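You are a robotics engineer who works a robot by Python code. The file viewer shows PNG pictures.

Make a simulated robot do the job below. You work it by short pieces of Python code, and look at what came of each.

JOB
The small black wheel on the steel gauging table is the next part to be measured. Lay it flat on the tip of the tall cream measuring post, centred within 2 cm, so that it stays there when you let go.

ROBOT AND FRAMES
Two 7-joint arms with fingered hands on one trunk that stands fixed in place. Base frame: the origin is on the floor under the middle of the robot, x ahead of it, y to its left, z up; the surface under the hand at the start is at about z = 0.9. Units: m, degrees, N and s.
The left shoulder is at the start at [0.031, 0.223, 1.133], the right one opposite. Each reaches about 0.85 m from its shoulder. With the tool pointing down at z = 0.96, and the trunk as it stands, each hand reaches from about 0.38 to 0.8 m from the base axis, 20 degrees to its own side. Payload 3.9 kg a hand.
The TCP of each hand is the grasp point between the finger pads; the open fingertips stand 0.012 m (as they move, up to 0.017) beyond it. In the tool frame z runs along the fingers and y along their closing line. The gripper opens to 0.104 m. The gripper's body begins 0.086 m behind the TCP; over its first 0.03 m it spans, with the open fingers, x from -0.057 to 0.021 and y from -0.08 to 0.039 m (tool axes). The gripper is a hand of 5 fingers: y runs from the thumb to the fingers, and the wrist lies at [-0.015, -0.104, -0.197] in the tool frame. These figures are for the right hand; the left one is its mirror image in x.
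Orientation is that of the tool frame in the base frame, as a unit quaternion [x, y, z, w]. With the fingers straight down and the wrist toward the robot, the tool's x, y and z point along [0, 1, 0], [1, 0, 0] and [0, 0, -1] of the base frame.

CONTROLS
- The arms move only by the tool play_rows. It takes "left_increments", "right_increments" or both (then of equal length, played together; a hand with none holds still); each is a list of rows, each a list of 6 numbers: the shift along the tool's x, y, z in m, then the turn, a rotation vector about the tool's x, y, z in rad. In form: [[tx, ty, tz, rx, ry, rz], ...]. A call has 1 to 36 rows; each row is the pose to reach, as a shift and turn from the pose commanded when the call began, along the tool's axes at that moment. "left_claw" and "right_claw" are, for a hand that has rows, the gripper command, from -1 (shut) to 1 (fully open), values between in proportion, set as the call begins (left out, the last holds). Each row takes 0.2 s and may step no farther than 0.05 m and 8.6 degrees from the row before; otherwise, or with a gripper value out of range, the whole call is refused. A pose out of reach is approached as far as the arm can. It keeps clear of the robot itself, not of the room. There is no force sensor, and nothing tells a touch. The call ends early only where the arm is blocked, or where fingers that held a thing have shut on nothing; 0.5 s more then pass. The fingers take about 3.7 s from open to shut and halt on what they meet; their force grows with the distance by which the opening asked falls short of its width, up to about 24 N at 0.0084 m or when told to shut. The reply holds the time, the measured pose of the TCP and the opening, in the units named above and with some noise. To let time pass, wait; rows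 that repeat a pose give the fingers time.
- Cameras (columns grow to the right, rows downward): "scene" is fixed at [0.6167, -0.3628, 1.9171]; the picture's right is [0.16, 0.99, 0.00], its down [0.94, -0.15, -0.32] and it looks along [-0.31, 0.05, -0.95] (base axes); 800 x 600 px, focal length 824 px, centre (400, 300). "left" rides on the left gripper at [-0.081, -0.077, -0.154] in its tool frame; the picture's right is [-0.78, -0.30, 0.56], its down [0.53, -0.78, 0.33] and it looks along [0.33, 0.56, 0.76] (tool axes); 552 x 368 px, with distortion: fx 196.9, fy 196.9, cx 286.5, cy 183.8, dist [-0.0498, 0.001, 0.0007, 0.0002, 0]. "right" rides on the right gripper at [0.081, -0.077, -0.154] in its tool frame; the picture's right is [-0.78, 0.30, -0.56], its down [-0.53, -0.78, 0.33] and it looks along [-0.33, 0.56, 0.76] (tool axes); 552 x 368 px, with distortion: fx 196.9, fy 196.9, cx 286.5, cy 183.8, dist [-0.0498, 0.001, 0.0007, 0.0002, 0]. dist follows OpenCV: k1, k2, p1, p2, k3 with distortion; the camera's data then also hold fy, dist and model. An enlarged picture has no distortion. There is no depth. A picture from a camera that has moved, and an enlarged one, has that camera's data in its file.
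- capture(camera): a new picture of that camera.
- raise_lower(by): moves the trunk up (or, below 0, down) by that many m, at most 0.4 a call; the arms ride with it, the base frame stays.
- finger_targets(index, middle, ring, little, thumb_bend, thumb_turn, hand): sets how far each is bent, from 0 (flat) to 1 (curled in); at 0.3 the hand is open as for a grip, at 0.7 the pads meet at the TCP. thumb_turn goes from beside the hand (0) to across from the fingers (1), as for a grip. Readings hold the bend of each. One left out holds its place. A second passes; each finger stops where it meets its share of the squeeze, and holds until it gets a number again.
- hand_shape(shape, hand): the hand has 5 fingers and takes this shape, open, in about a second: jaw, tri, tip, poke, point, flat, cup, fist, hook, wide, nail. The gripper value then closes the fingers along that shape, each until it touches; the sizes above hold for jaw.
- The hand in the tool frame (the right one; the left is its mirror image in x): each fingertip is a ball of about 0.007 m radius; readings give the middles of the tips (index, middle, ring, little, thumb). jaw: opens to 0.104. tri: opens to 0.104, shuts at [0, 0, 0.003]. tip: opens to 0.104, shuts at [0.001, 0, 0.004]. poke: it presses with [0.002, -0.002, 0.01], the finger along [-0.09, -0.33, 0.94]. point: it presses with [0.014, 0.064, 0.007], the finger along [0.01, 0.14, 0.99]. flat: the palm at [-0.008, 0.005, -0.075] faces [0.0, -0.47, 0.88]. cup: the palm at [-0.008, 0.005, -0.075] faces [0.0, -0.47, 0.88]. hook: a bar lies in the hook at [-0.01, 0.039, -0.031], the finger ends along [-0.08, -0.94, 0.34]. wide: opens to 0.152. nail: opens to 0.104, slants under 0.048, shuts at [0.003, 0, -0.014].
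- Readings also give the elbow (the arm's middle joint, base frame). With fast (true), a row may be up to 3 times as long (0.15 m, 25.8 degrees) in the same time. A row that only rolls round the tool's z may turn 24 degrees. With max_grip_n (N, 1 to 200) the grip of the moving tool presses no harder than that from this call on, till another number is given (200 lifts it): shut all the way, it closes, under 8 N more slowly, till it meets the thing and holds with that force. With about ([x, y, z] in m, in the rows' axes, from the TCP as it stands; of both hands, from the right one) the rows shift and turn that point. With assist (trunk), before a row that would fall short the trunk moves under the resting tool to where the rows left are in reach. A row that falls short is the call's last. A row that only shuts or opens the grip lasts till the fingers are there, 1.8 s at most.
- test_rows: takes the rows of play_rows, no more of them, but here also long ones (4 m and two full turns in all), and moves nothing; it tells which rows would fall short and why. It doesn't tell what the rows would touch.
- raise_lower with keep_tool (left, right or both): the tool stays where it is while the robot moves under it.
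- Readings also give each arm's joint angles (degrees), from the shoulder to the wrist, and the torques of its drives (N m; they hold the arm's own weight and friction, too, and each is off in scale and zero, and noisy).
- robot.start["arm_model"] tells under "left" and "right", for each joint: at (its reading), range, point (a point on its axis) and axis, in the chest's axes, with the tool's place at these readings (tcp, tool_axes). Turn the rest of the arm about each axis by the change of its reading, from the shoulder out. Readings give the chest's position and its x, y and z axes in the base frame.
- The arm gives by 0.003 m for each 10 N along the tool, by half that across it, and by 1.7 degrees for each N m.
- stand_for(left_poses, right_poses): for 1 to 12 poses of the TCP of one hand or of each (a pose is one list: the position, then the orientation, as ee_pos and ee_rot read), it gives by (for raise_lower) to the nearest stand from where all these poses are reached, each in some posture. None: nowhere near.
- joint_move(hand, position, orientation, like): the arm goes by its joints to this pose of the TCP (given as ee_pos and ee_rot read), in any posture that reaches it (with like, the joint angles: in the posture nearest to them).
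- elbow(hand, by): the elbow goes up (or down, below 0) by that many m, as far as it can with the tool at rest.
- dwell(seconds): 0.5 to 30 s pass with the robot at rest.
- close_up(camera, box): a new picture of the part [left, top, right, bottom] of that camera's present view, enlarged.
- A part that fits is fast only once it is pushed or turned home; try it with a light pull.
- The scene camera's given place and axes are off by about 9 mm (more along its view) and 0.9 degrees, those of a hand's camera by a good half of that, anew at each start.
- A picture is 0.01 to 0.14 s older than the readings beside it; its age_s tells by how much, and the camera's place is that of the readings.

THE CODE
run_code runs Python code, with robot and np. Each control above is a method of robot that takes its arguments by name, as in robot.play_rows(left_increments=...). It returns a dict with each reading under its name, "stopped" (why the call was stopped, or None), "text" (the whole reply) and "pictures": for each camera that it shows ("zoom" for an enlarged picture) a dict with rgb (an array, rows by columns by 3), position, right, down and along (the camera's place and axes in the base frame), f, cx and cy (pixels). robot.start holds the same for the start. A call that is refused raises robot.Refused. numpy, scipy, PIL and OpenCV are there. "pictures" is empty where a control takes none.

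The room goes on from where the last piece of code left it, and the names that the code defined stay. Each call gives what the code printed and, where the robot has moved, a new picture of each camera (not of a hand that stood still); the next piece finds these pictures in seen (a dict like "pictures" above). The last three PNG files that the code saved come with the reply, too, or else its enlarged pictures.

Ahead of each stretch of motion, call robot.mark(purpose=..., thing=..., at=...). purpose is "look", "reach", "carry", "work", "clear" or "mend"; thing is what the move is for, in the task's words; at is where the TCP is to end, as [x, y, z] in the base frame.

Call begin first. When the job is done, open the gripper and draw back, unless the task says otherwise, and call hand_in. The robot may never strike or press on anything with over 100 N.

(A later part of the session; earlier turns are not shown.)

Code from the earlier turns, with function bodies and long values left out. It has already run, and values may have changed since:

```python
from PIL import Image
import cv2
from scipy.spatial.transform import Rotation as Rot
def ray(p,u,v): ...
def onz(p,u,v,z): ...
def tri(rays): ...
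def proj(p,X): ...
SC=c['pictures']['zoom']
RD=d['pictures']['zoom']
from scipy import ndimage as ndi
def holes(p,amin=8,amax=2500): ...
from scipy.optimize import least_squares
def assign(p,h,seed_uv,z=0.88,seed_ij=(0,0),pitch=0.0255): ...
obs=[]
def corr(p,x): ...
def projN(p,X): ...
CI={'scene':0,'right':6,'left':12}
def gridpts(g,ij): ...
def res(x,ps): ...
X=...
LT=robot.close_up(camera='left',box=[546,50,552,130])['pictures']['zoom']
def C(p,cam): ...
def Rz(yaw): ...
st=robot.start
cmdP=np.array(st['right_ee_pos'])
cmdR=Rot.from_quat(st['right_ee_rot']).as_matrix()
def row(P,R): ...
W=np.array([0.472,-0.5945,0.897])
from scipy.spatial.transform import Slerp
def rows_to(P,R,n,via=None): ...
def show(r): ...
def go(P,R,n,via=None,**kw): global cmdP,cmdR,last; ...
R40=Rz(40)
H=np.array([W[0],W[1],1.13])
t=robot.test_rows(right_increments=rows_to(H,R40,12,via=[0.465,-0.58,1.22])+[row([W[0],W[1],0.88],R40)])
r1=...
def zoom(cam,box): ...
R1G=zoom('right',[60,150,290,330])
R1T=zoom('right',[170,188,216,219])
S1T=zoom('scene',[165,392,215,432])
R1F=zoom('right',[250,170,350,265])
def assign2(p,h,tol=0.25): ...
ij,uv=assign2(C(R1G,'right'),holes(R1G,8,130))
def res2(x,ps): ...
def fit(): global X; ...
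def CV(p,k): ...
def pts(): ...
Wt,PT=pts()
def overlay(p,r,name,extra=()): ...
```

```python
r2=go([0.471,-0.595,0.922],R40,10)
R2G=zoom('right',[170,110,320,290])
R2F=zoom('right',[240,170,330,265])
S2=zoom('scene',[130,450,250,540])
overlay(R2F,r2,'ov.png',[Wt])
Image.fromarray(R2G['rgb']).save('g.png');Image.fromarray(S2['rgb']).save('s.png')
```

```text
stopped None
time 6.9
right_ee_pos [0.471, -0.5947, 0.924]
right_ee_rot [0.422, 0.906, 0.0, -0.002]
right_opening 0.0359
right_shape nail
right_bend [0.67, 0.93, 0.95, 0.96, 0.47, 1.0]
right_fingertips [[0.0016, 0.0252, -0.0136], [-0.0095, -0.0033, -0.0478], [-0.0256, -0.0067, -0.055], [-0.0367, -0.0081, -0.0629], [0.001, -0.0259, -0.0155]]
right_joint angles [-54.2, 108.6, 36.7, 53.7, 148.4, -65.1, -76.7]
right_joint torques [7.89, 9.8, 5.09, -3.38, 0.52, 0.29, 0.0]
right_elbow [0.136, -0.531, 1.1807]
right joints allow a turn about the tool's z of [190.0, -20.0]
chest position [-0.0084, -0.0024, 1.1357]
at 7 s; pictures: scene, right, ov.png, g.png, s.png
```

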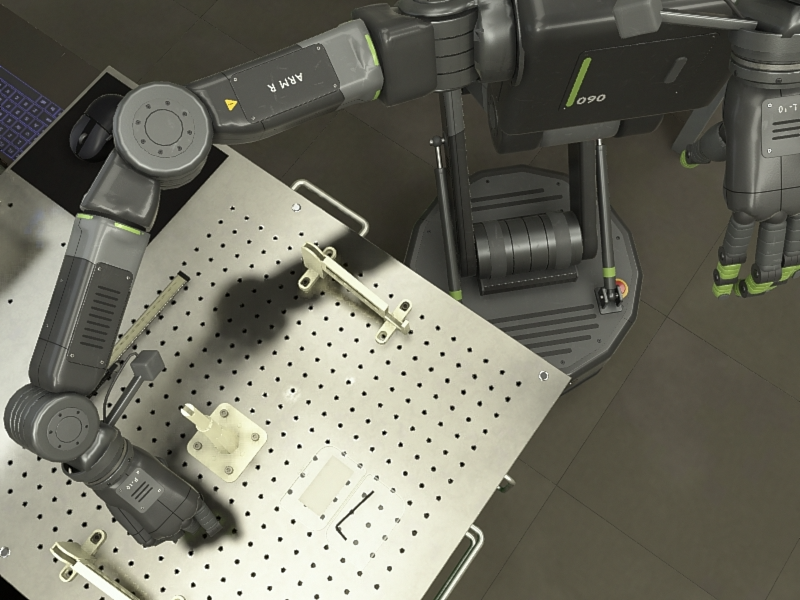

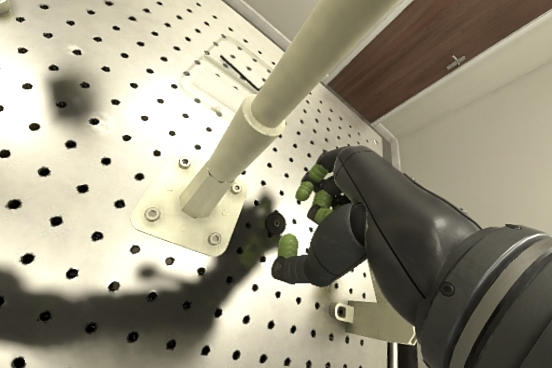

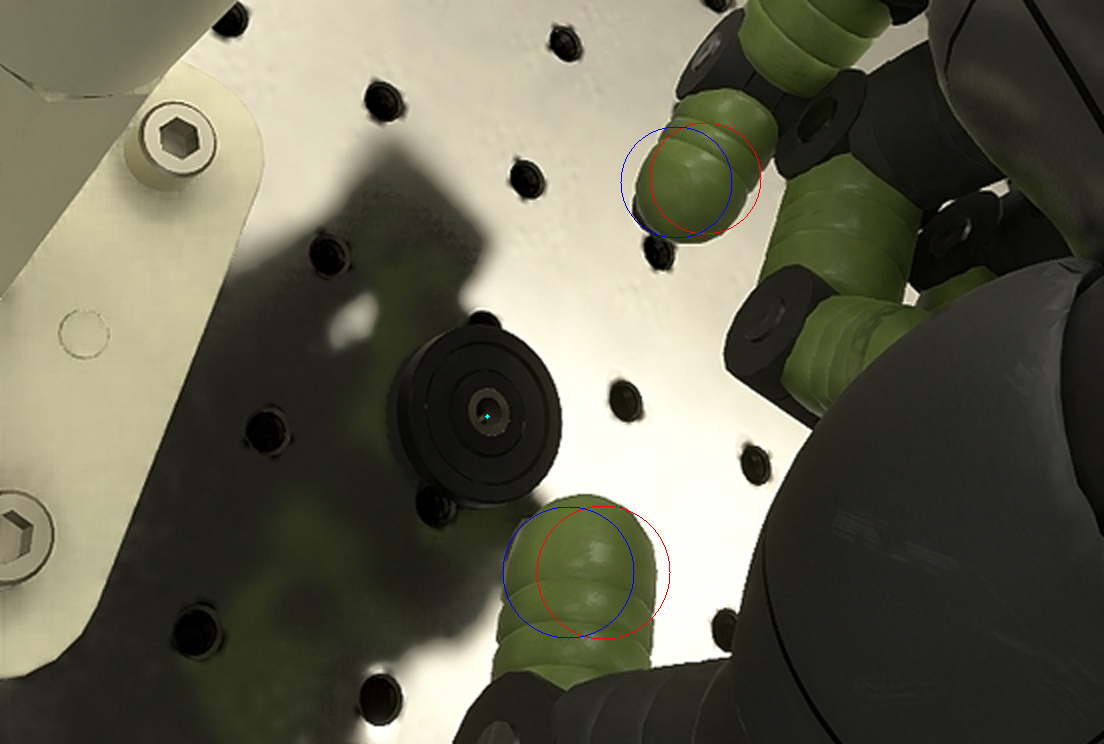

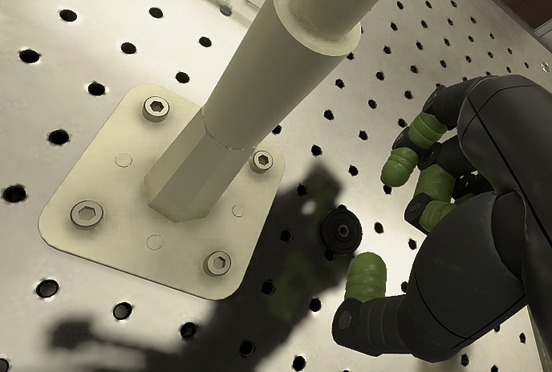

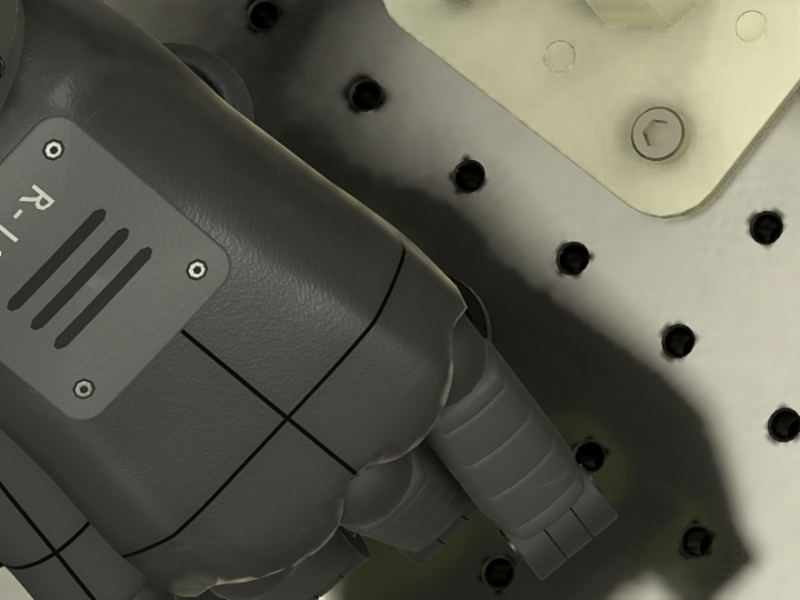

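```python
R2H=zoom('right',[30,40,330,300])
ij,uv=assign2(C(R2H,'right'),holes(R2H,10,400));print(len(ij));obs.append(('right',R2H,ij,uv))
# camera's nominal pose in the tool frame
def camtool(p,r):
    P=np.array(r['right_ee_pos']);R=Rot.from_quat(r['right_ee_rot']).as_matrix()
    return R.T@(p['position']-P),R.T@np.array([p['right'],p['down'],p['along']]).T
cs=[camtool(st['pictures']['right'],st),camtool(R1F,r1),camtool(R2F,r2)]
for c_ in cs: print(c_[0],c_[1].T.ravel())
print(r2['pictures'].keys())
cp,cR=np.mean([c_[0] for c_ in cs],0),Rot.from_matrix([c_[1] for c_ in cs]).mean().as_matrix()
def intool(p):
    q=dict(p);q['position']=cp;q['right'],q['down'],q['along']=cR.T;return q
tipobs=[(np.array([0.0016,0.0252,-0.0136]),np.array([690,188])/2),(np.array([0.001,-0.0259,-0.0155]),np.array([581,572])/2)]
res2_old=res2
def res2(x,ps):
    q=corr(intool(R2F),x[6:12])
    return np.concatenate([res2_old(x,ps)]+[(proj(q,Xp)-uv)/3.0 for Xp,uv in tipobs])
fit();Wt,PT=pts()
print('wheel by near view',onz(C(R2F,'right'),244.5,205.5,Wt[2]), onz(CV(R2F,4),244.5,205.5,Wt[2]))
overlay(R2F,r2,'ov.png',[Wt])
```

```text
median off [ 0.0005 -0.0001]
82
[ 0.0805 -0.076  -0.1536] [-0.7759  0.2965 -0.5568 -0.5348 -0.7771  0.3316 -0.3344  0.5552  0.7616]
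[ 0.0811 -0.0779 -0.1532] [-0.7763  0.2969 -0.5561 -0.5343 -0.7781  0.3304 -0.3347  0.5537  0.7626]
[ 0.0811 -0.0768 -0.1532] [-0.7763  0.2949 -0.557  -0.5334 -0.7782  0.3313 -0.3359  0.5544  0.7616]
dict_keys([])
R [-0.0013 -0.0012 -0.0011 -0.0033 -0.0017  0.0047] grid [ 0.4603 -0.5661  0.899   0.7823  0.025 ] 24.985235403212286 cost 160.7 sd [0.0009 0.0006 0.0014 0.0028 0.    ]
R [-0.0013 -0.0012 -0.0012 -0.0033 -0.0017  0.0047] grid [ 0.4603 -0.5662  0.8989  0.7822  0.025 ] 24.99999190367405 cost 160.7 sd [0.0009 0.0006 0.0013 0.0028 0.    ]
[[ 0.     -0.      0.      0.     -0.     -0.    ]
 [-0.0004 -0.0002  0.0001 -0.0008 -0.0007  0.0009]
 [ 0.     -0.0001 -0.0001 -0.0005  0.0007 -0.0005]
 [ 0.0003 -0.0001 -0.0001 -0.0003  0.0003 -0.0007]
 [-0.0001  0.0003 -0.      0.0004 -0.0003  0.0007]]
wheel top (array([ 0.4708, -0.5938,  0.9029]), [np.float64(3.726713198611857e-05), np.float64(0.00012779455667639002), np.float64(0.0001101191905449246)])
tip (array([ 0.4064, -0.5469,  1.0979]), [np.float64(0.0001319690069318584), np.float64(0.0001674171864427252), np.float64(7.347296908622532e-05)])
wheel by near view [ 0.4711 -0.5934  0.9029] [ 0.4708 -0.5936  0.9029]
at 7 s; pictures: ov.png
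```

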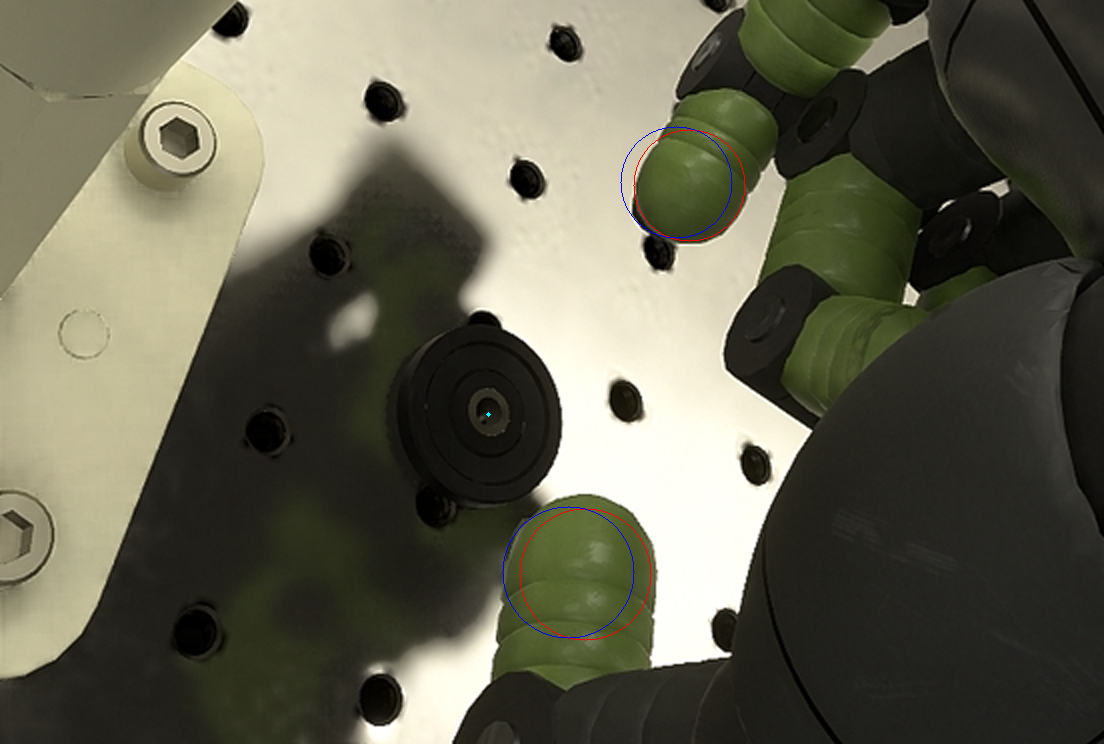

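```python
r3=go([0.4722,-0.595,0.892],R40,6)
R3F=zoom('right',[255,175,335,260])
overlay(R3F,r3,'ov.png',[Wt])
```

```text
stopped None
time 8.3
right_ee_pos [0.4743, -0.5937, 0.8936]
right_ee_rot [0.424, 0.906, 0.0, -0.002]
right_opening 0.0359
right_shape nail
right_bend [0.68, 0.93, 0.95, 0.96, 0.47, 1.0]
right_fingertips [[0.0016, 0.0252, -0.0136], [-0.0095, -0.0033, -0.0478], [-0.0256, -0.0067, -0.055], [-0.0367, -0.0081, -0.0629], [0.001, -0.0259, -0.0155]]
right_joint angles [-60.4, 109.3, 38.0, 52.5, 152.2, -62.4, -80.1]
right_joint torques [8.9, 7.82, 5.12, -2.98, 0.47, 0.26, 0.0]
right_elbow [0.1455, -0.529, 1.1696]
right joints allow a turn about the tool's z of [180.0, -10.0]
chest position [-0.0083, -0.0024, 1.1357]
at 8 s; pictures: scene, right, ov.png
```

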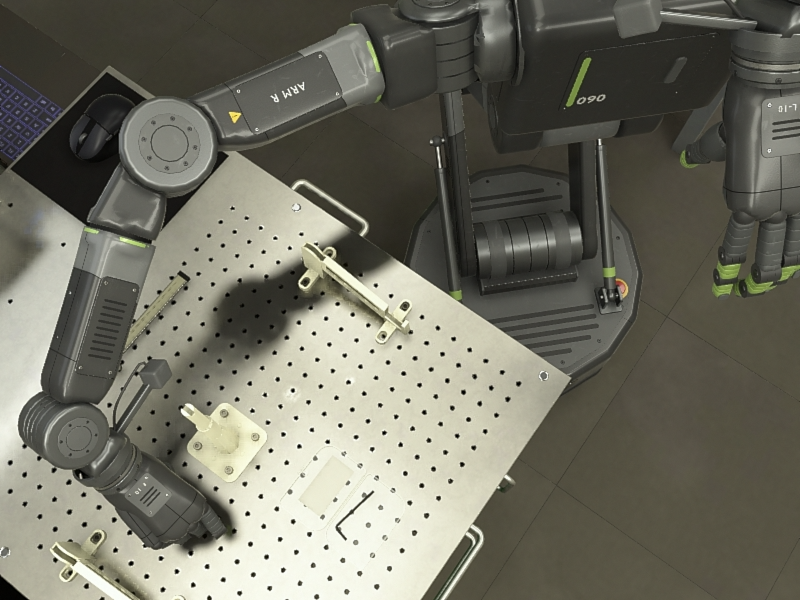

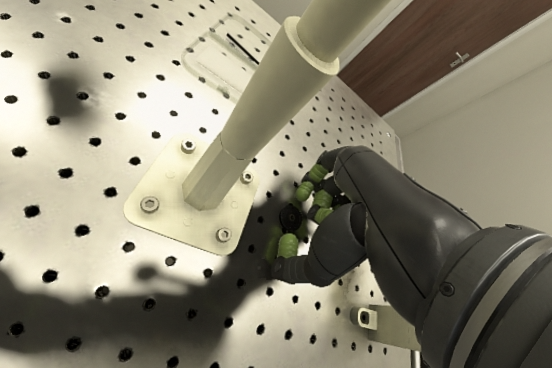

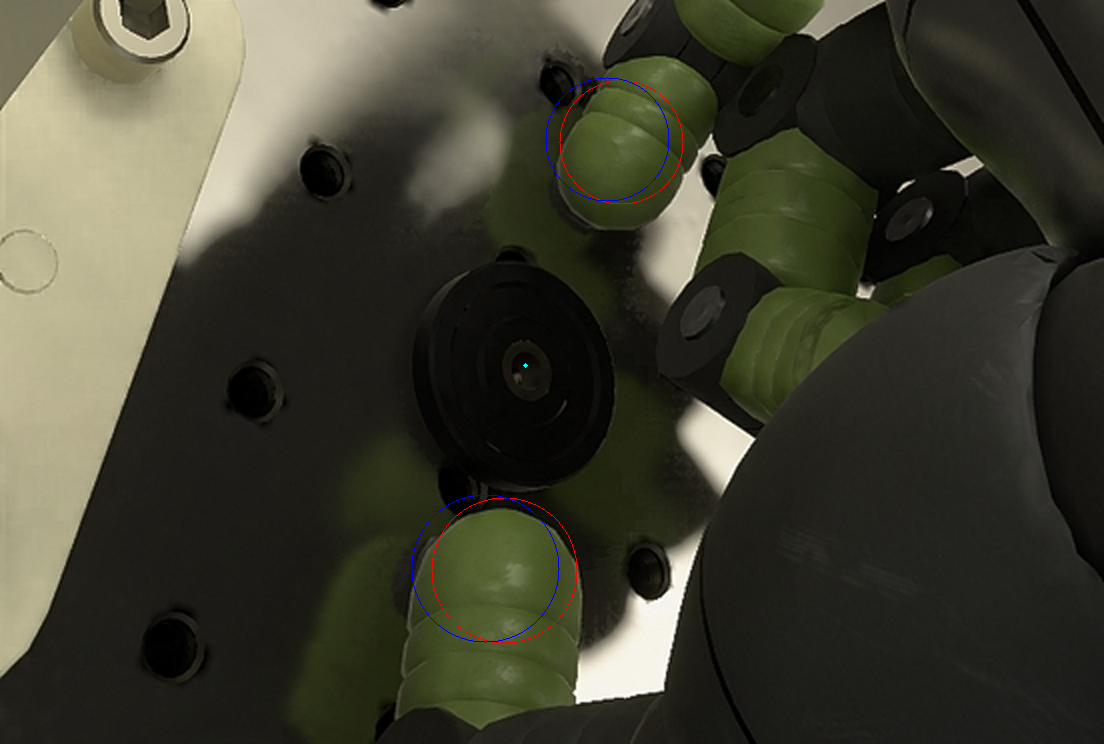

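```python
def bright(p,name,g=0.5,s=2):
    im=(255*(p['rgb']/255.)**g).astype(np.uint8);Image.fromarray(cv2.resize(im,None,fx=s,fy=s,interpolation=cv2.INTER_CUBIC)).save(name)
A=zoom('right',[280,178,322,212]);B=zoom('right',[262,222,310,262])
bright(A,'a.png');bright(B,'b.png')
P=np.array(r3['right_ee_pos']);R=Rot.from_quat(r3['right_ee_rot']).as_matrix()
print(R.T@(Wt-P), R.T@(onz(C(R3F,'right'),263.5,185,Wt[2])-P))
```

```text
[ 0.0022 -0.0028 -0.0093] [ 0.0019 -0.0031 -0.0093]
at 8 s; pictures: a.png, b.png
```

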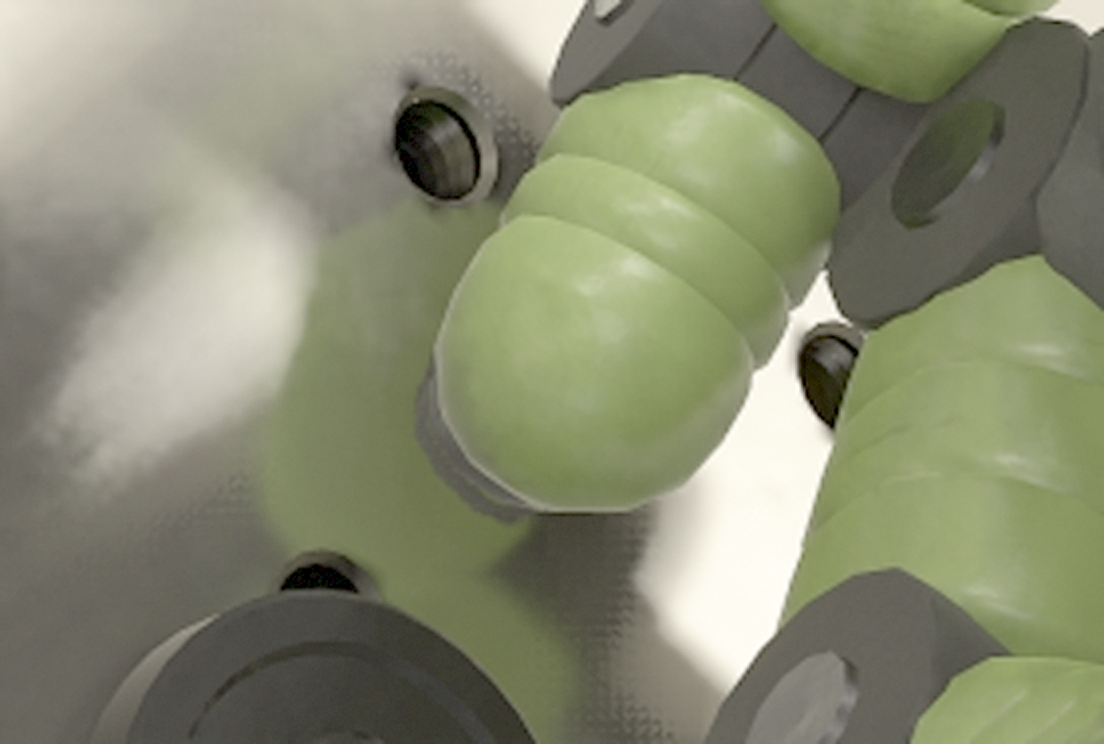

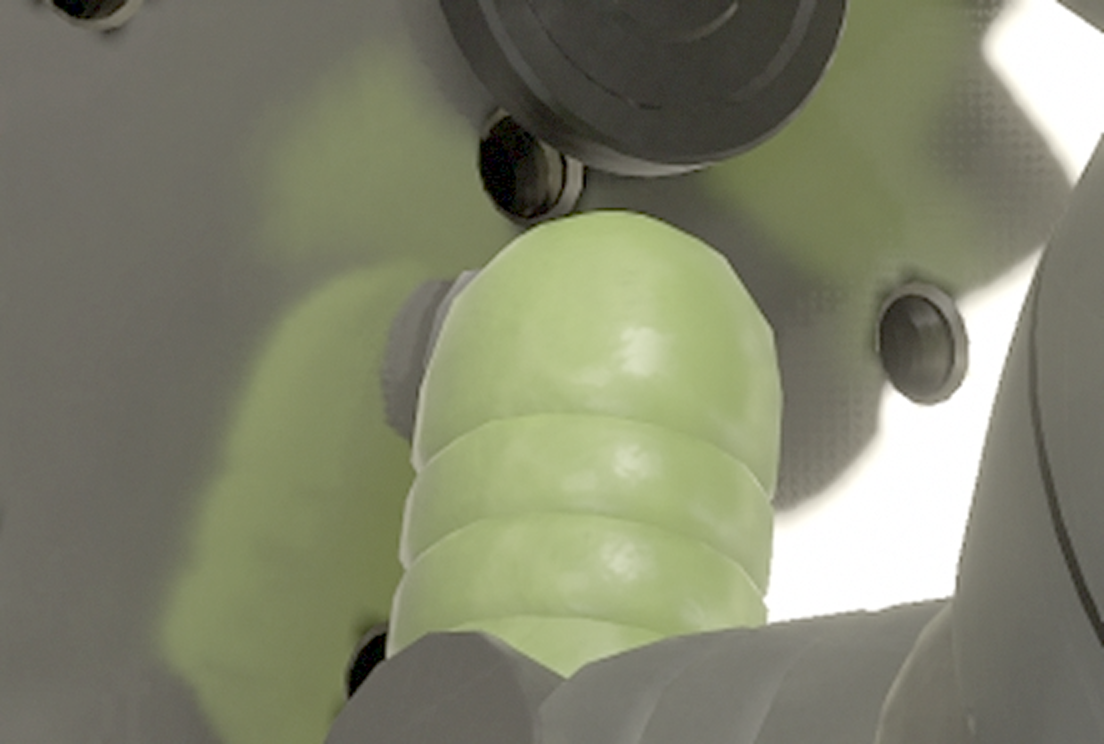

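```python
r4=robot.play_rows(right_increments=[[0]*6],right_claw=-1,max_grip_n=5);show(r4);print(r4['text'][-300:])
R4F=zoom('right',[262,185,328,250]);bright(R4F,'a.png')
```

```text
stopped None
time 9.8
right_ee_pos [0.4728, -0.5941, 0.8947]
right_ee_rot [0.424, 0.906, 0.0, -0.002]
right_opening 0.0179
right_shape nail
right_bend [0.73, 0.96, 0.98, 0.99, 0.5, 1.0]
right_fingertips [[0.0033, 0.0164, -0.0125], [-0.0091, -0.003, -0.052], [-0.025, -0.0071, -0.0584], [-0.0353, -0.0093, -0.0661], [0.0023, -0.0185, -0.0153]]
right_joint angles [-60.3, 109.3, 38.0, 52.5, 152.1, -62.5, -80.1]
right_joint torques [7.9, 9.02, 4.27, -3.27, 0.49, 0.01, 0.03]
right_elbow [0.1453, -0.5265, 1.1695]
right joints allow a turn about the tool's z of [180.0, -10.0]
chest position [-0.0084, -0.0021, 1.1348]
 0.49, 0.01, 0.03]
right_elbow: [0.1453, -0.5265, 1.1695]
right joints allow a turn about the tool's z of: [180.0, -10.0]
trunk travel left (down, up): [-0.251, 0.141]
chest position: [-0.0084, -0.0021, 1.1348]
chest axes: [[0.9973, 0.0001, -0.0729], [0.0001, 1.0, 0.0026], [0.0729, -0.0026, 0.9973]]
at 10 s; pictures: scene, right, a.png
```

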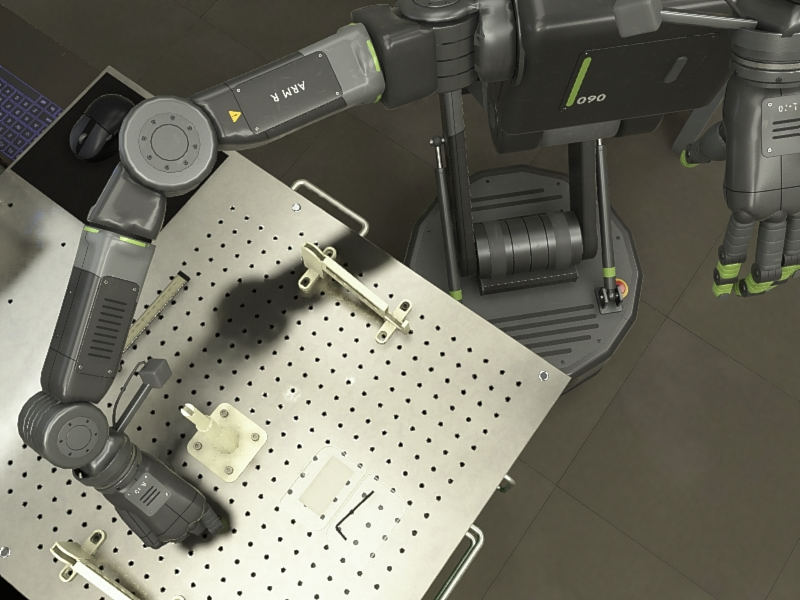

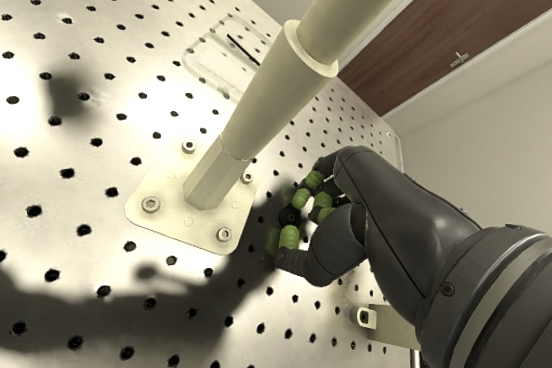

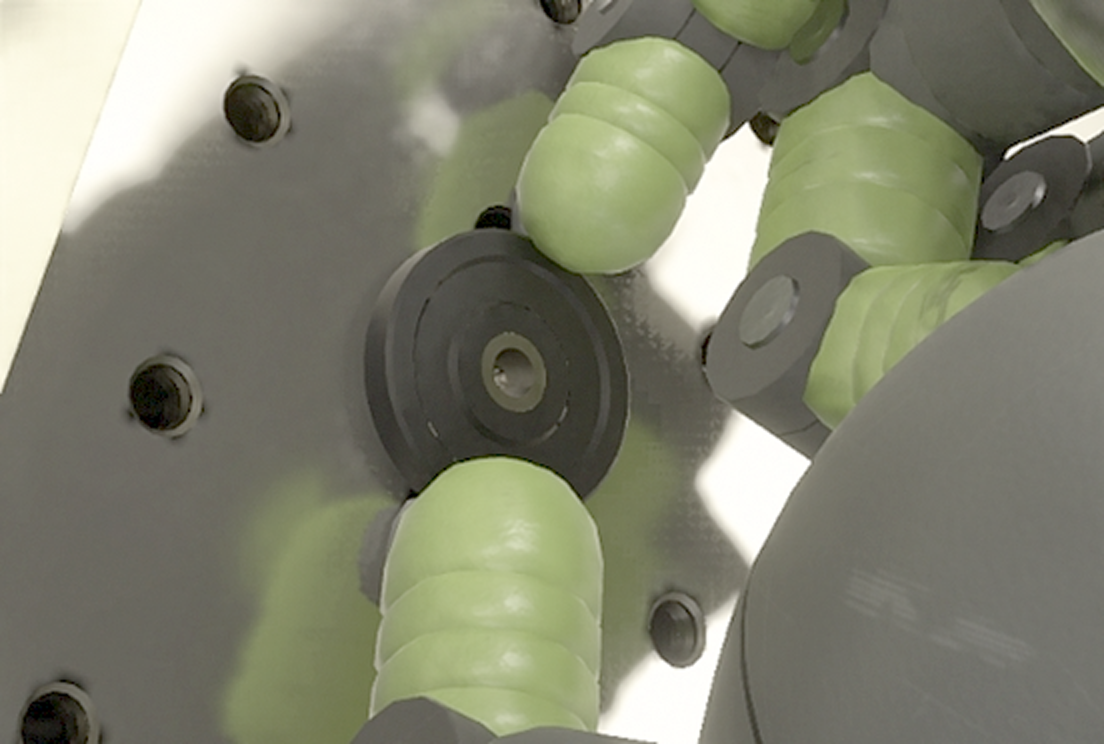

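```python
robot.mark(purpose='carry',thing='small black wheel',at=[0.408,-0.548,1.093])
r5=go([0.4722,-0.595,0.924],R40,6)
R5F=zoom('right',[262,185,328,250]);bright(R5F,'a.png')
```

```text
stopped None
time 11.4
right_ee_pos [0.4726, -0.5945, 0.9262]
right_ee_rot [0.424, 0.906, 0.0, -0.002]
right_opening 0.0172
right_shape nail
right_bend [0.73, 1.0, 1.0, 1.0, 0.5, 1.0]
right_fingertips [[0.0033, 0.0151, -0.0127], [-0.0093, -0.0028, -0.057], [-0.0254, -0.0066, -0.0637], [-0.0363, -0.0063, -0.0689], [0.0032, -0.0176, -0.0136]]
right_joint angles [-54.6, 109.0, 37.2, 53.2, 148.4, -65.5, -76.5]
right_joint torques [8.44, 11.14, 5.5, -4.03, 0.59, 0.16, -0.01]
right_elbow [0.1407, -0.5267, 1.1841]
right joints allow a turn about the tool's z of [190.0, -10.0]
chest position [-0.0081, -0.0023, 1.1347]
at 11 s; pictures: scene, right, a.png
```

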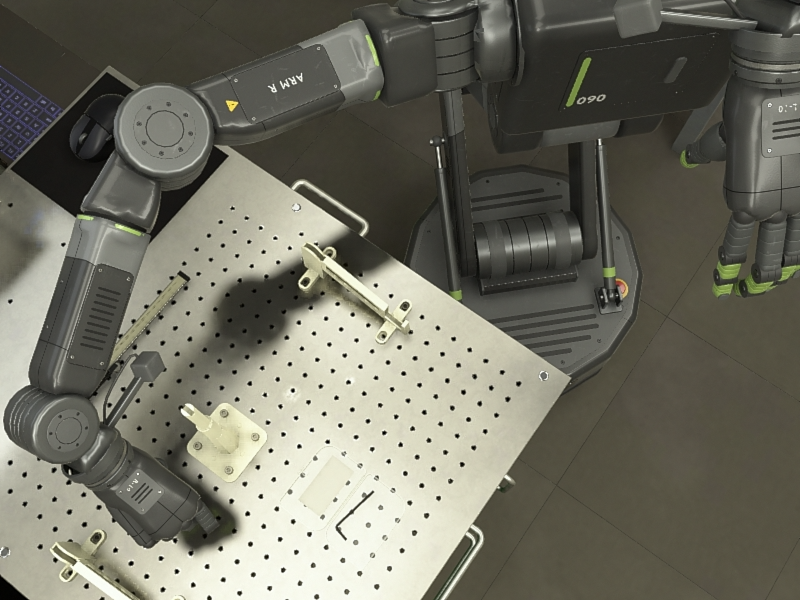

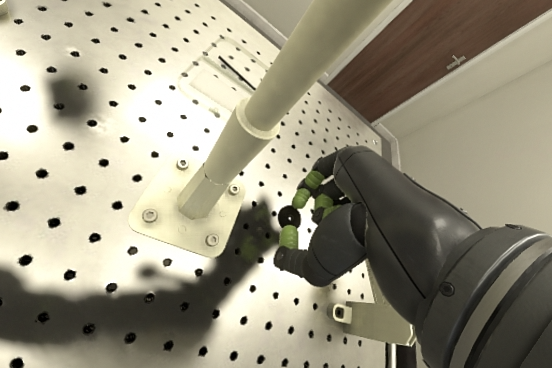

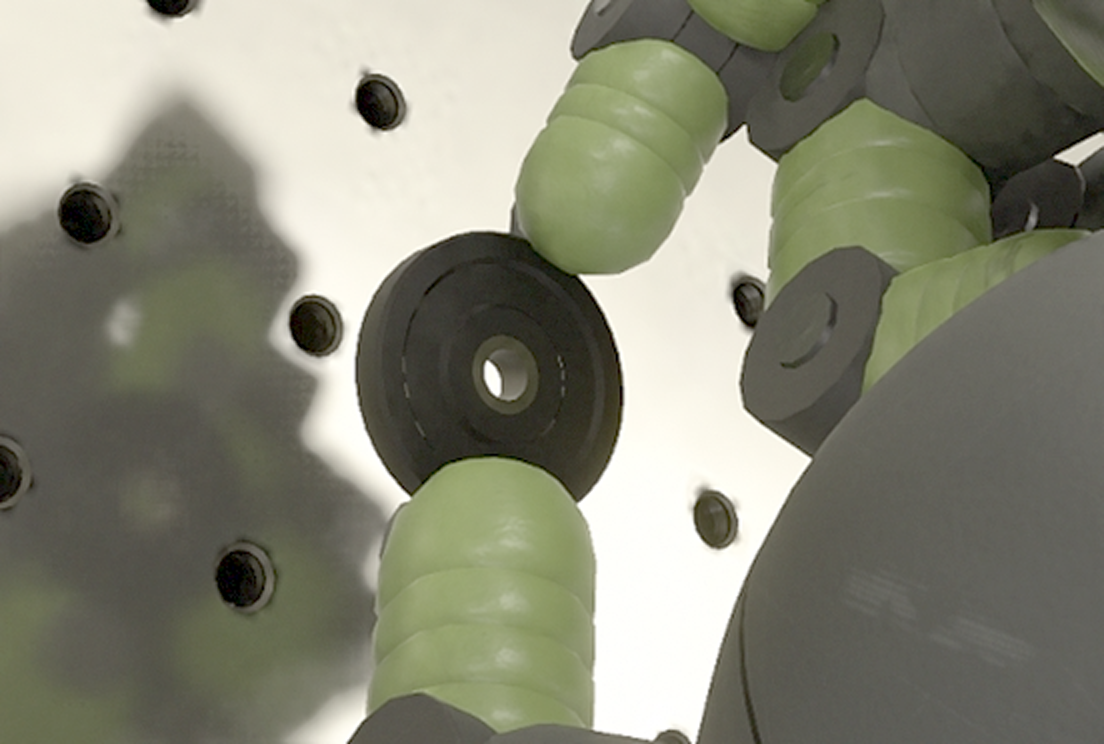

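```python
q=C(intool(R4F),'right');print('before lift',onz(q,513/2,372/2,-0.0085))
q=C(intool(R5F),'right');wt=onz(q,505/2,375/2,-0.008);print('wheel top in tool',wt)
wb=wt+np.array([0,0,0.004])
goal=PT-R40@wb;print('goal',goal)
tg=goal+np.array([-0.0005,-0.0005,0.014])
t=robot.test_rows(right_increments=rows_to(tg,R40,20,via=[0.4722,-0.595,1.19]));print(t['text'])
if t['text'].startswith('every'):
    r6=go(tg,R40,20,via=[0.4722,-0.595,1.19])
    R6F=zoom('right',[255,190,321,255]);bright(R6F,'a.png',0.7)
    S6=zoom('scene',[140,370,240,450]);bright(S6,'b.png',0.8,1)
```

```text
before lift [ 0.0024 -0.0005 -0.0085]
wheel top in tool [ 0.0027 -0.0009 -0.008 ]
goal [ 0.4088 -0.5484  1.0939]
every row is in reach
right fingertips at the last pose, as now bent (base frame): [[0.418, -0.536, 1.122], [0.412, -0.557, 1.166], [0.42, -0.571, 1.173], [0.428, -0.58, 1.178], [0.393, -0.557, 1.123]]
stopped None
time 15.7
right_ee_pos [0.4084, -0.5486, 1.1103]
right_ee_rot [0.424, 0.906, 0.0, -0.002]
right_opening 0.0168
right_shape nail
right_bend [0.72, 1.0, 1.0, 1.0, 0.5, 1.0]
right_fingertips [[0.0027, 0.0156, -0.0133], [-0.0093, -0.0028, -0.057], [-0.0252, -0.0048, -0.0643], [-0.0363, -0.0063, -0.0689], [0.0022, -0.0177, -0.0154]]
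right_joint angles [-11.3, 101.2, 34.2, 71.8, 123.4, -86.6, -48.0]
right_joint torques [6.17, 18.16, 6.23, -0.89, 0.47, 0.69, 0.06]
right_elbow [0.0692, -0.5446, 1.2008]
right joints allow a turn about the tool's z of [210.0, -50.0]
chest position [-0.0085, -0.0023, 1.1347]
at 16 s; pictures: scene, right, a.png, b.png
```

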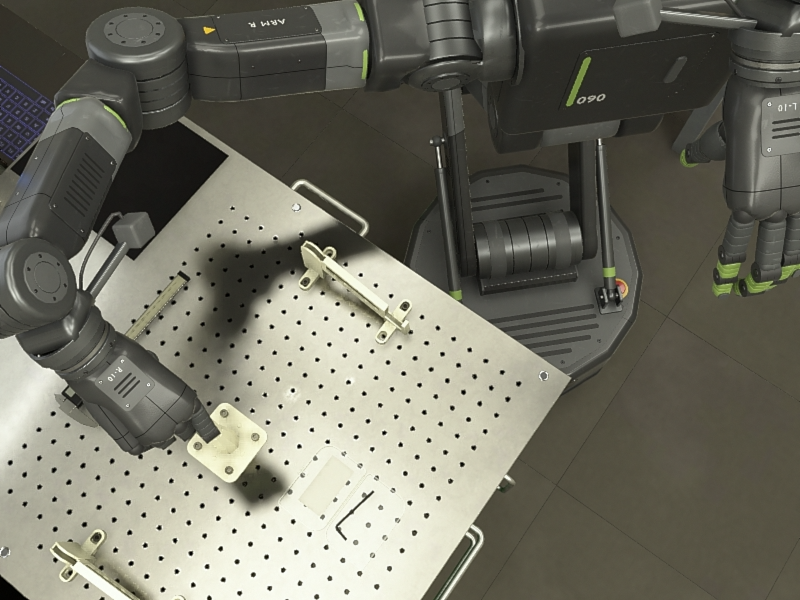

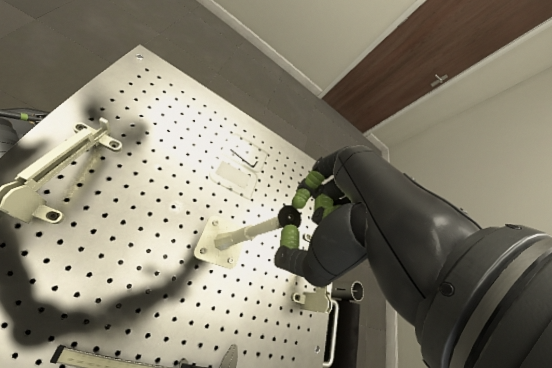

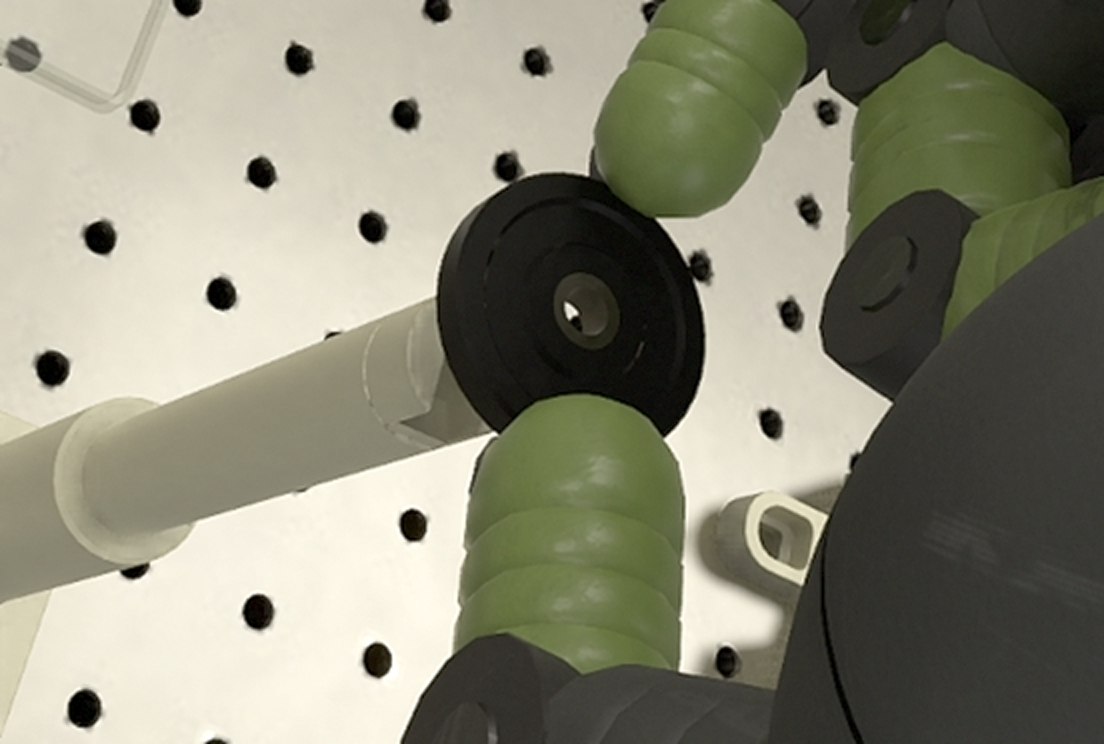

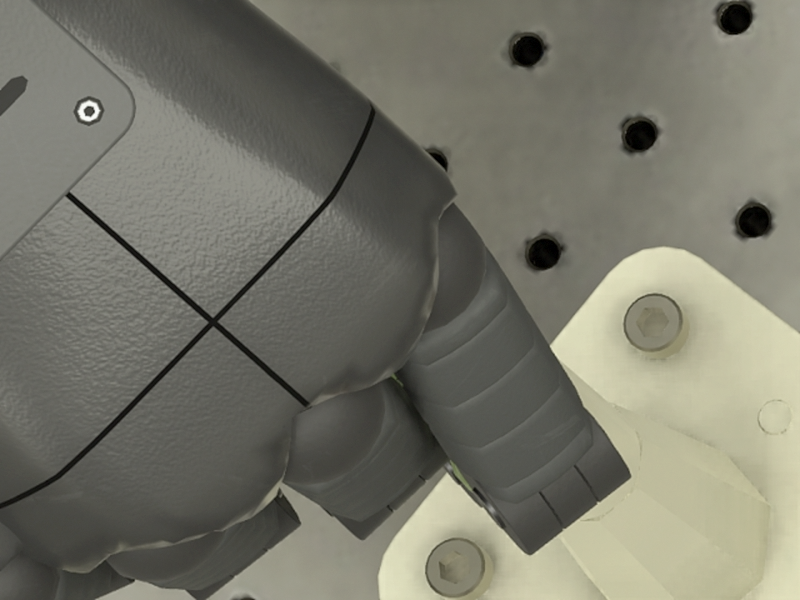

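```python
def pnp(box=[70,90,320,340]):
    p=zoom('right',box);ij,uv=assign2(C(p,'right'),holes(p,6,130))
    f=lambda e:((projN(corr(C(p,'right'),e),gridpts(X[18:23],ij))-uv)).ravel()
    s=least_squares(f,np.zeros(6),x_scale=0.01);print(len(ij),'pnp',s.x,np.sqrt(np.mean(s.fun**2)))
    return corr(C(p,'right'),s.x)
def withpose(p,q):
    o=dict(p)
    for k in ('position','right','down','along'):o[k]=q[k]
    return o
def circ(im,q,c,r,col,n=np.array([0,0,1.]),s=2):
    u=np.cross(n,[1,0,0]);u/=np.linalg.norm(u);v=np.cross(n,u)
    for t in np.linspace(0,2*np.pi,60):
        cv2.circle(im,tuple(int(round(k)) for k in s*proj(q,c+r*(np.cos(t)*u+np.sin(t)*v))-0.5),1,col,-1)
cam6=pnp();q6=withpose(R6F,cam6)
# wheel silhouette points
def sil(p,c,ranges,thr=75):
    g=cv2.cvtColor(p['rgb'],cv2.COLOR_RGB2GRAY).astype(float);out=[]
    for a0,a1 in ranges:
        for a in np.radians(np.arange(a0,a1,3)):
            rr=np.arange(45,100,0.25);xs=c[0]+rr*np.cos(a);ys=c[1]+rr*np.sin(a)
            v=ndi.map_coordinates(g,[ys-0.5,xs-0.5],order=1);i=np.argmax(v>thr)
            if i>0: out.append((xs[i],ys[i]))
    return np.array(out)
sp=sil(R6F,(286,157),[(-12,48),(125,275)])
def wheelfit(q,sp,hub,c0):
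    def f(x):
        c=x[:3];n=np.array([x[3],x[4],1]);n/=np.linalg.norm(n);u=np.cross(n,[1,0,0]);u/=np.linalg.norm(u);v=np.cross(n,u)
        r=[]
        for uu,vv in sp:
            o,d=ray(q,uu,vv);a=o+d*((c-o)@n)/(d@n)-c;b=o+d*((c-0.004*n-o)@n)/(d@n)-(c-0.004*n)
            t=np.clip(-a@(b-a)/((b-a)@(b-a)),0,1);r.append((np.linalg.norm(a+t*(b-a))-0.012)*1e4)
        return np.r_[r,(proj(q,c)-hub)*2]
    s=least_squares(f,np.r_[c0,0,0],x_scale=[.001]*3+[.05]*2,loss='soft_l1');print('wheel',s.x[:3],'tilt deg',np.degrees(s.x[3:]),np.sqrt(np.mean(s.fun**2)));return s.x
c0=onz(q6,587/2,311/2,cam6['position'][2]-(-0.008-C(intool(R6F),'right')['position'][2]));print('by ray',c0,'tip',PT)
xw=wheelfit(q6,sp,np.array([587,311])/2,c0)
im=cv2.resize((255*(R6F['rgb']/255.)**0.7).astype(np.uint8),None,fx=2,fy=2,interpolation=cv2.INTER_CUBIC)
circ(im,q6,PT,0.0064,(255,0,0));circ(im,q6,PT-[0,0,0.012],0.0064,(255,0,255));circ(im,q6,c0,0.012,(0,255,255));circ(im,q6,c0-[0,0,0.004],0.012,(0,100,255))
Image.fromarray(im).save('a.png')
```

```text
median off [-0.0005 -0.0003]
205 pnp [ 0.0008  0.0001  0.0001  0.0004 -0.0015  0.0026] 0.1595986813829503
by ray [ 0.4059 -0.5463  1.1174] tip [ 0.4064 -0.5469  1.0979]
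wheel [ 0.4004 -0.5469  1.1242] tilt deg [  1.0233 -10.6866] 8.684403786428133
at 16 s; pictures: a.png
```

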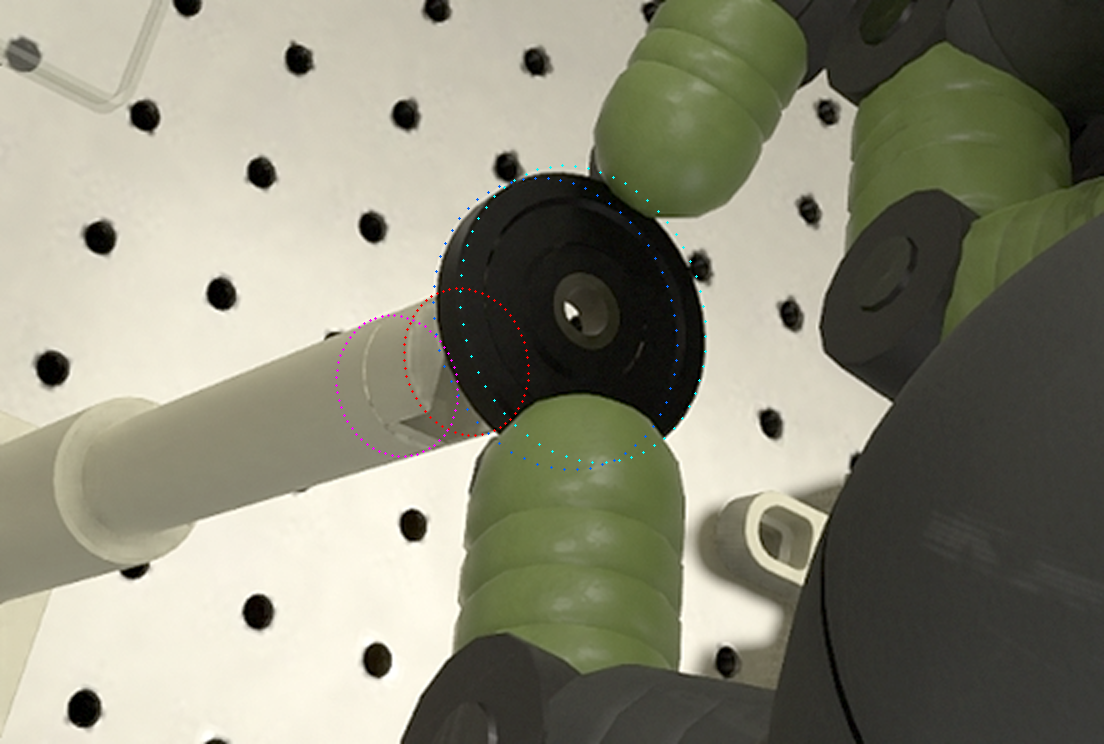

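```python
def sil(p,c,ranges,thr=60):
    g=cv2.cvtColor(p['rgb'],cv2.COLOR_RGB2GRAY).astype(float);out=[]
    for a0,a1 in ranges:
        for a in np.radians(np.arange(a0,a1,3)):
            rr=np.arange(58,90,0.25);xs=c[0]+rr*np.cos(a);ys=c[1]+rr*np.sin(a)
            v=ndi.map_coordinates(g,[ys-0.5,xs-0.5],order=1);i=np.argmax(v>thr)
            if i>0: out.append((xs[i],ys[i]))
    return np.array(out)
sp=sil(R6F,(286,157),[(-10,48),(125,275)],90)
xw=wheelfit(q6,sp,np.array([587,311])/2,c0)
q5=C(R5F,'right');c5=onz(q5,505/2,375/2,0.934);print(c5)
wheelfit(q5,sil(R5F,(245,188),[(-40,48),(125,275)],90),np.array([505,375])/2,c5)
im=cv2.resize((255*(R6F['rgb']/255.)**0.5).astype(np.uint8),None,fx=2,fy=2,interpolation=cv2.INTER_CUBIC)
n=np.array([xw[3],xw[4],1]);n/=np.linalg.norm(n)
circ(im,q6,xw[:3],0.012,(0,255,255),n);circ(im,q6,xw[:3]-0.004*n,0.012,(0,100,255),n)
for u,v in sp: cv2.circle(im,(int(2*u),int(2*v)),1,(255,0,0),-1)
Image.fromarray(im).save('a.png')
q3=C(R3F,'right');c3=onz(q3,263.5,185,Wt[2])
im=cv2.resize((255*(R3F['rgb']/255.)**0.5).astype(np.uint8),None,fx=2,fy=2,interpolation=cv2.INTER_CUBIC)
circ(im,q3,c3,0.012,(0,255,255));circ(im,q3,c3-[0,0,0.004],0.012,(0,100,255));Image.fromarray(im).save('b.png')
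```

```text
wheel [ 0.4073 -0.5466  1.1154] tilt deg [0.4704 2.2629] 7.700830696945368
[ 0.4699 -0.5929  0.934 ]
wheel [ 0.472  -0.5932  0.9314] tilt deg [-0.9593 -0.8302] 0.34151645554297566
at 16 s; pictures: a.png, b.png
```

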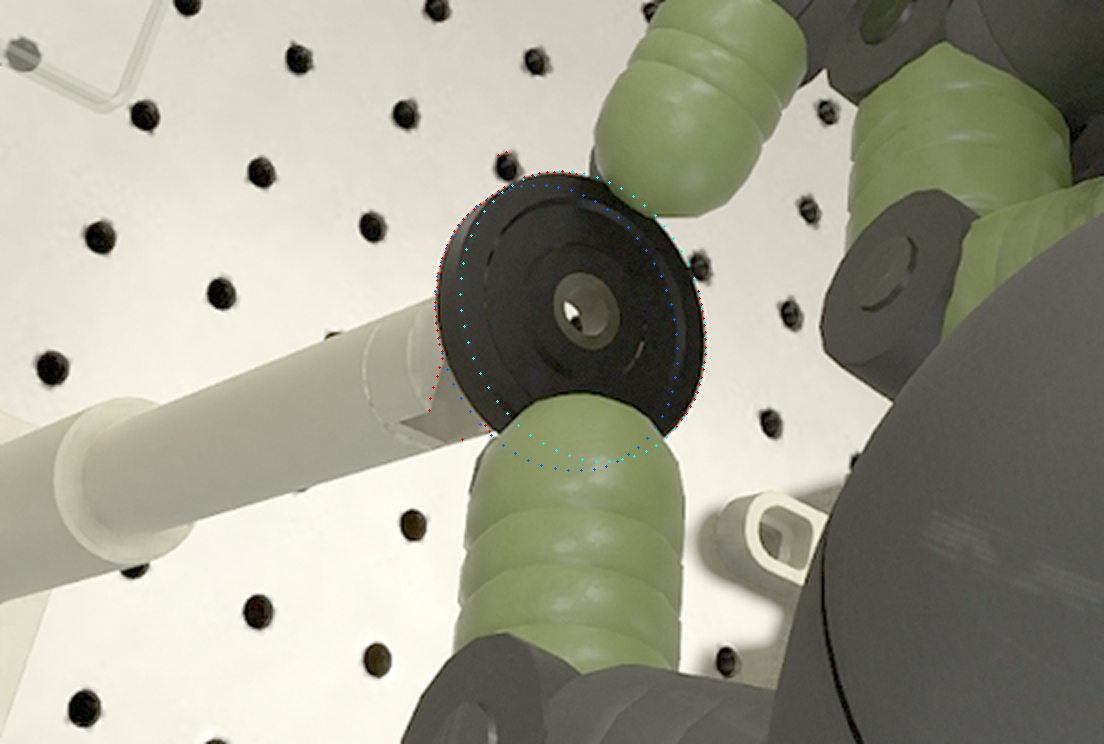

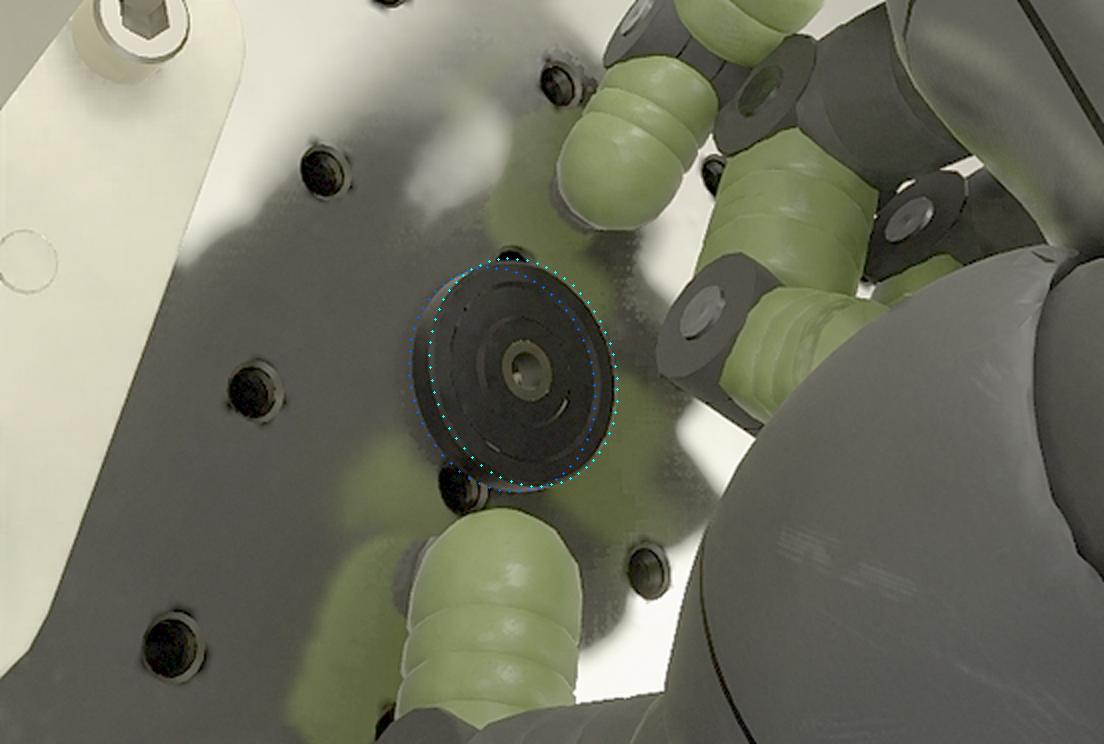

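```python
r7=go(cmdP+np.array([0.0001,-0.0005,-0.0148]),R40,7)
R7F=zoom('right',[255,190,321,255]);cam7=pnp();q7=withpose(R7F,cam7)
print('camera moved',cam7['position']-cam6['position'])
c7=onz(q7,587/2,311/2,c0[2]+cam7['position'][2]-cam6['position'][2]);print(c7,PT)
wheelfit(q7,sil(R7F,(286,157),[(-10,48),(125,275)],55),np.array([587,311])/2,c7)
im=cv2.resize((255*(R7F['rgb']/255.)**0.7).astype(np.uint8),None,fx=2,fy=2,interpolation=cv2.INTER_CUBIC)
circ(im,q7,PT,0.0064,(255,0,0));circ(im,q7,PT+[0,0,0.0045],0.012,(0,255,255));cv2.circle(im,(587,311),2,(255,255,0),-1)
Image.fromarray(im).save('a.png')
```

```text
stopped None
time 18.2
right_ee_pos [0.4087, -0.5496, 1.095]
right_ee_rot [0.422, 0.906, 0.0, -0.002]
right_opening 0.0172
right_shape nail
right_bend [0.72, 1.0, 1.0, 1.0, 0.5, 1.0]
right_fingertips [[0.0027, 0.0156, -0.0133], [-0.0093, -0.0028, -0.057], [-0.0252, -0.0048, -0.0643], [-0.0363, -0.0063, -0.0689], [0.0022, -0.0177, -0.0154]]
right_joint angles [-11.5, 99.6, 33.6, 73.0, 122.4, -85.5, -48.3]
right_joint torques [5.26, 18.23, 5.53, -1.09, 0.36, 0.8, -0.09]
right_elbow [0.0655, -0.5444, 1.1903]
right joints allow a turn about the tool's z of [210.0, -50.0]
chest position [-0.0086, -0.0021, 1.1348]
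median off [-0.0004 -0.0009]
205 pnp [ 0.0002 -0.0011  0.0004 -0.0015 -0.0023  0.0007] 0.16771531416882296
camera moved [ 0.0003 -0.0004 -0.0142]
[ 0.4063 -0.5466  1.1032] [ 0.4064 -0.5469  1.0979]
wheel [ 0.4088 -0.547   1.0998] tilt deg [2.5391 1.1624] 0.4696551355967009
at 18 s; pictures: scene, right, a.png
```

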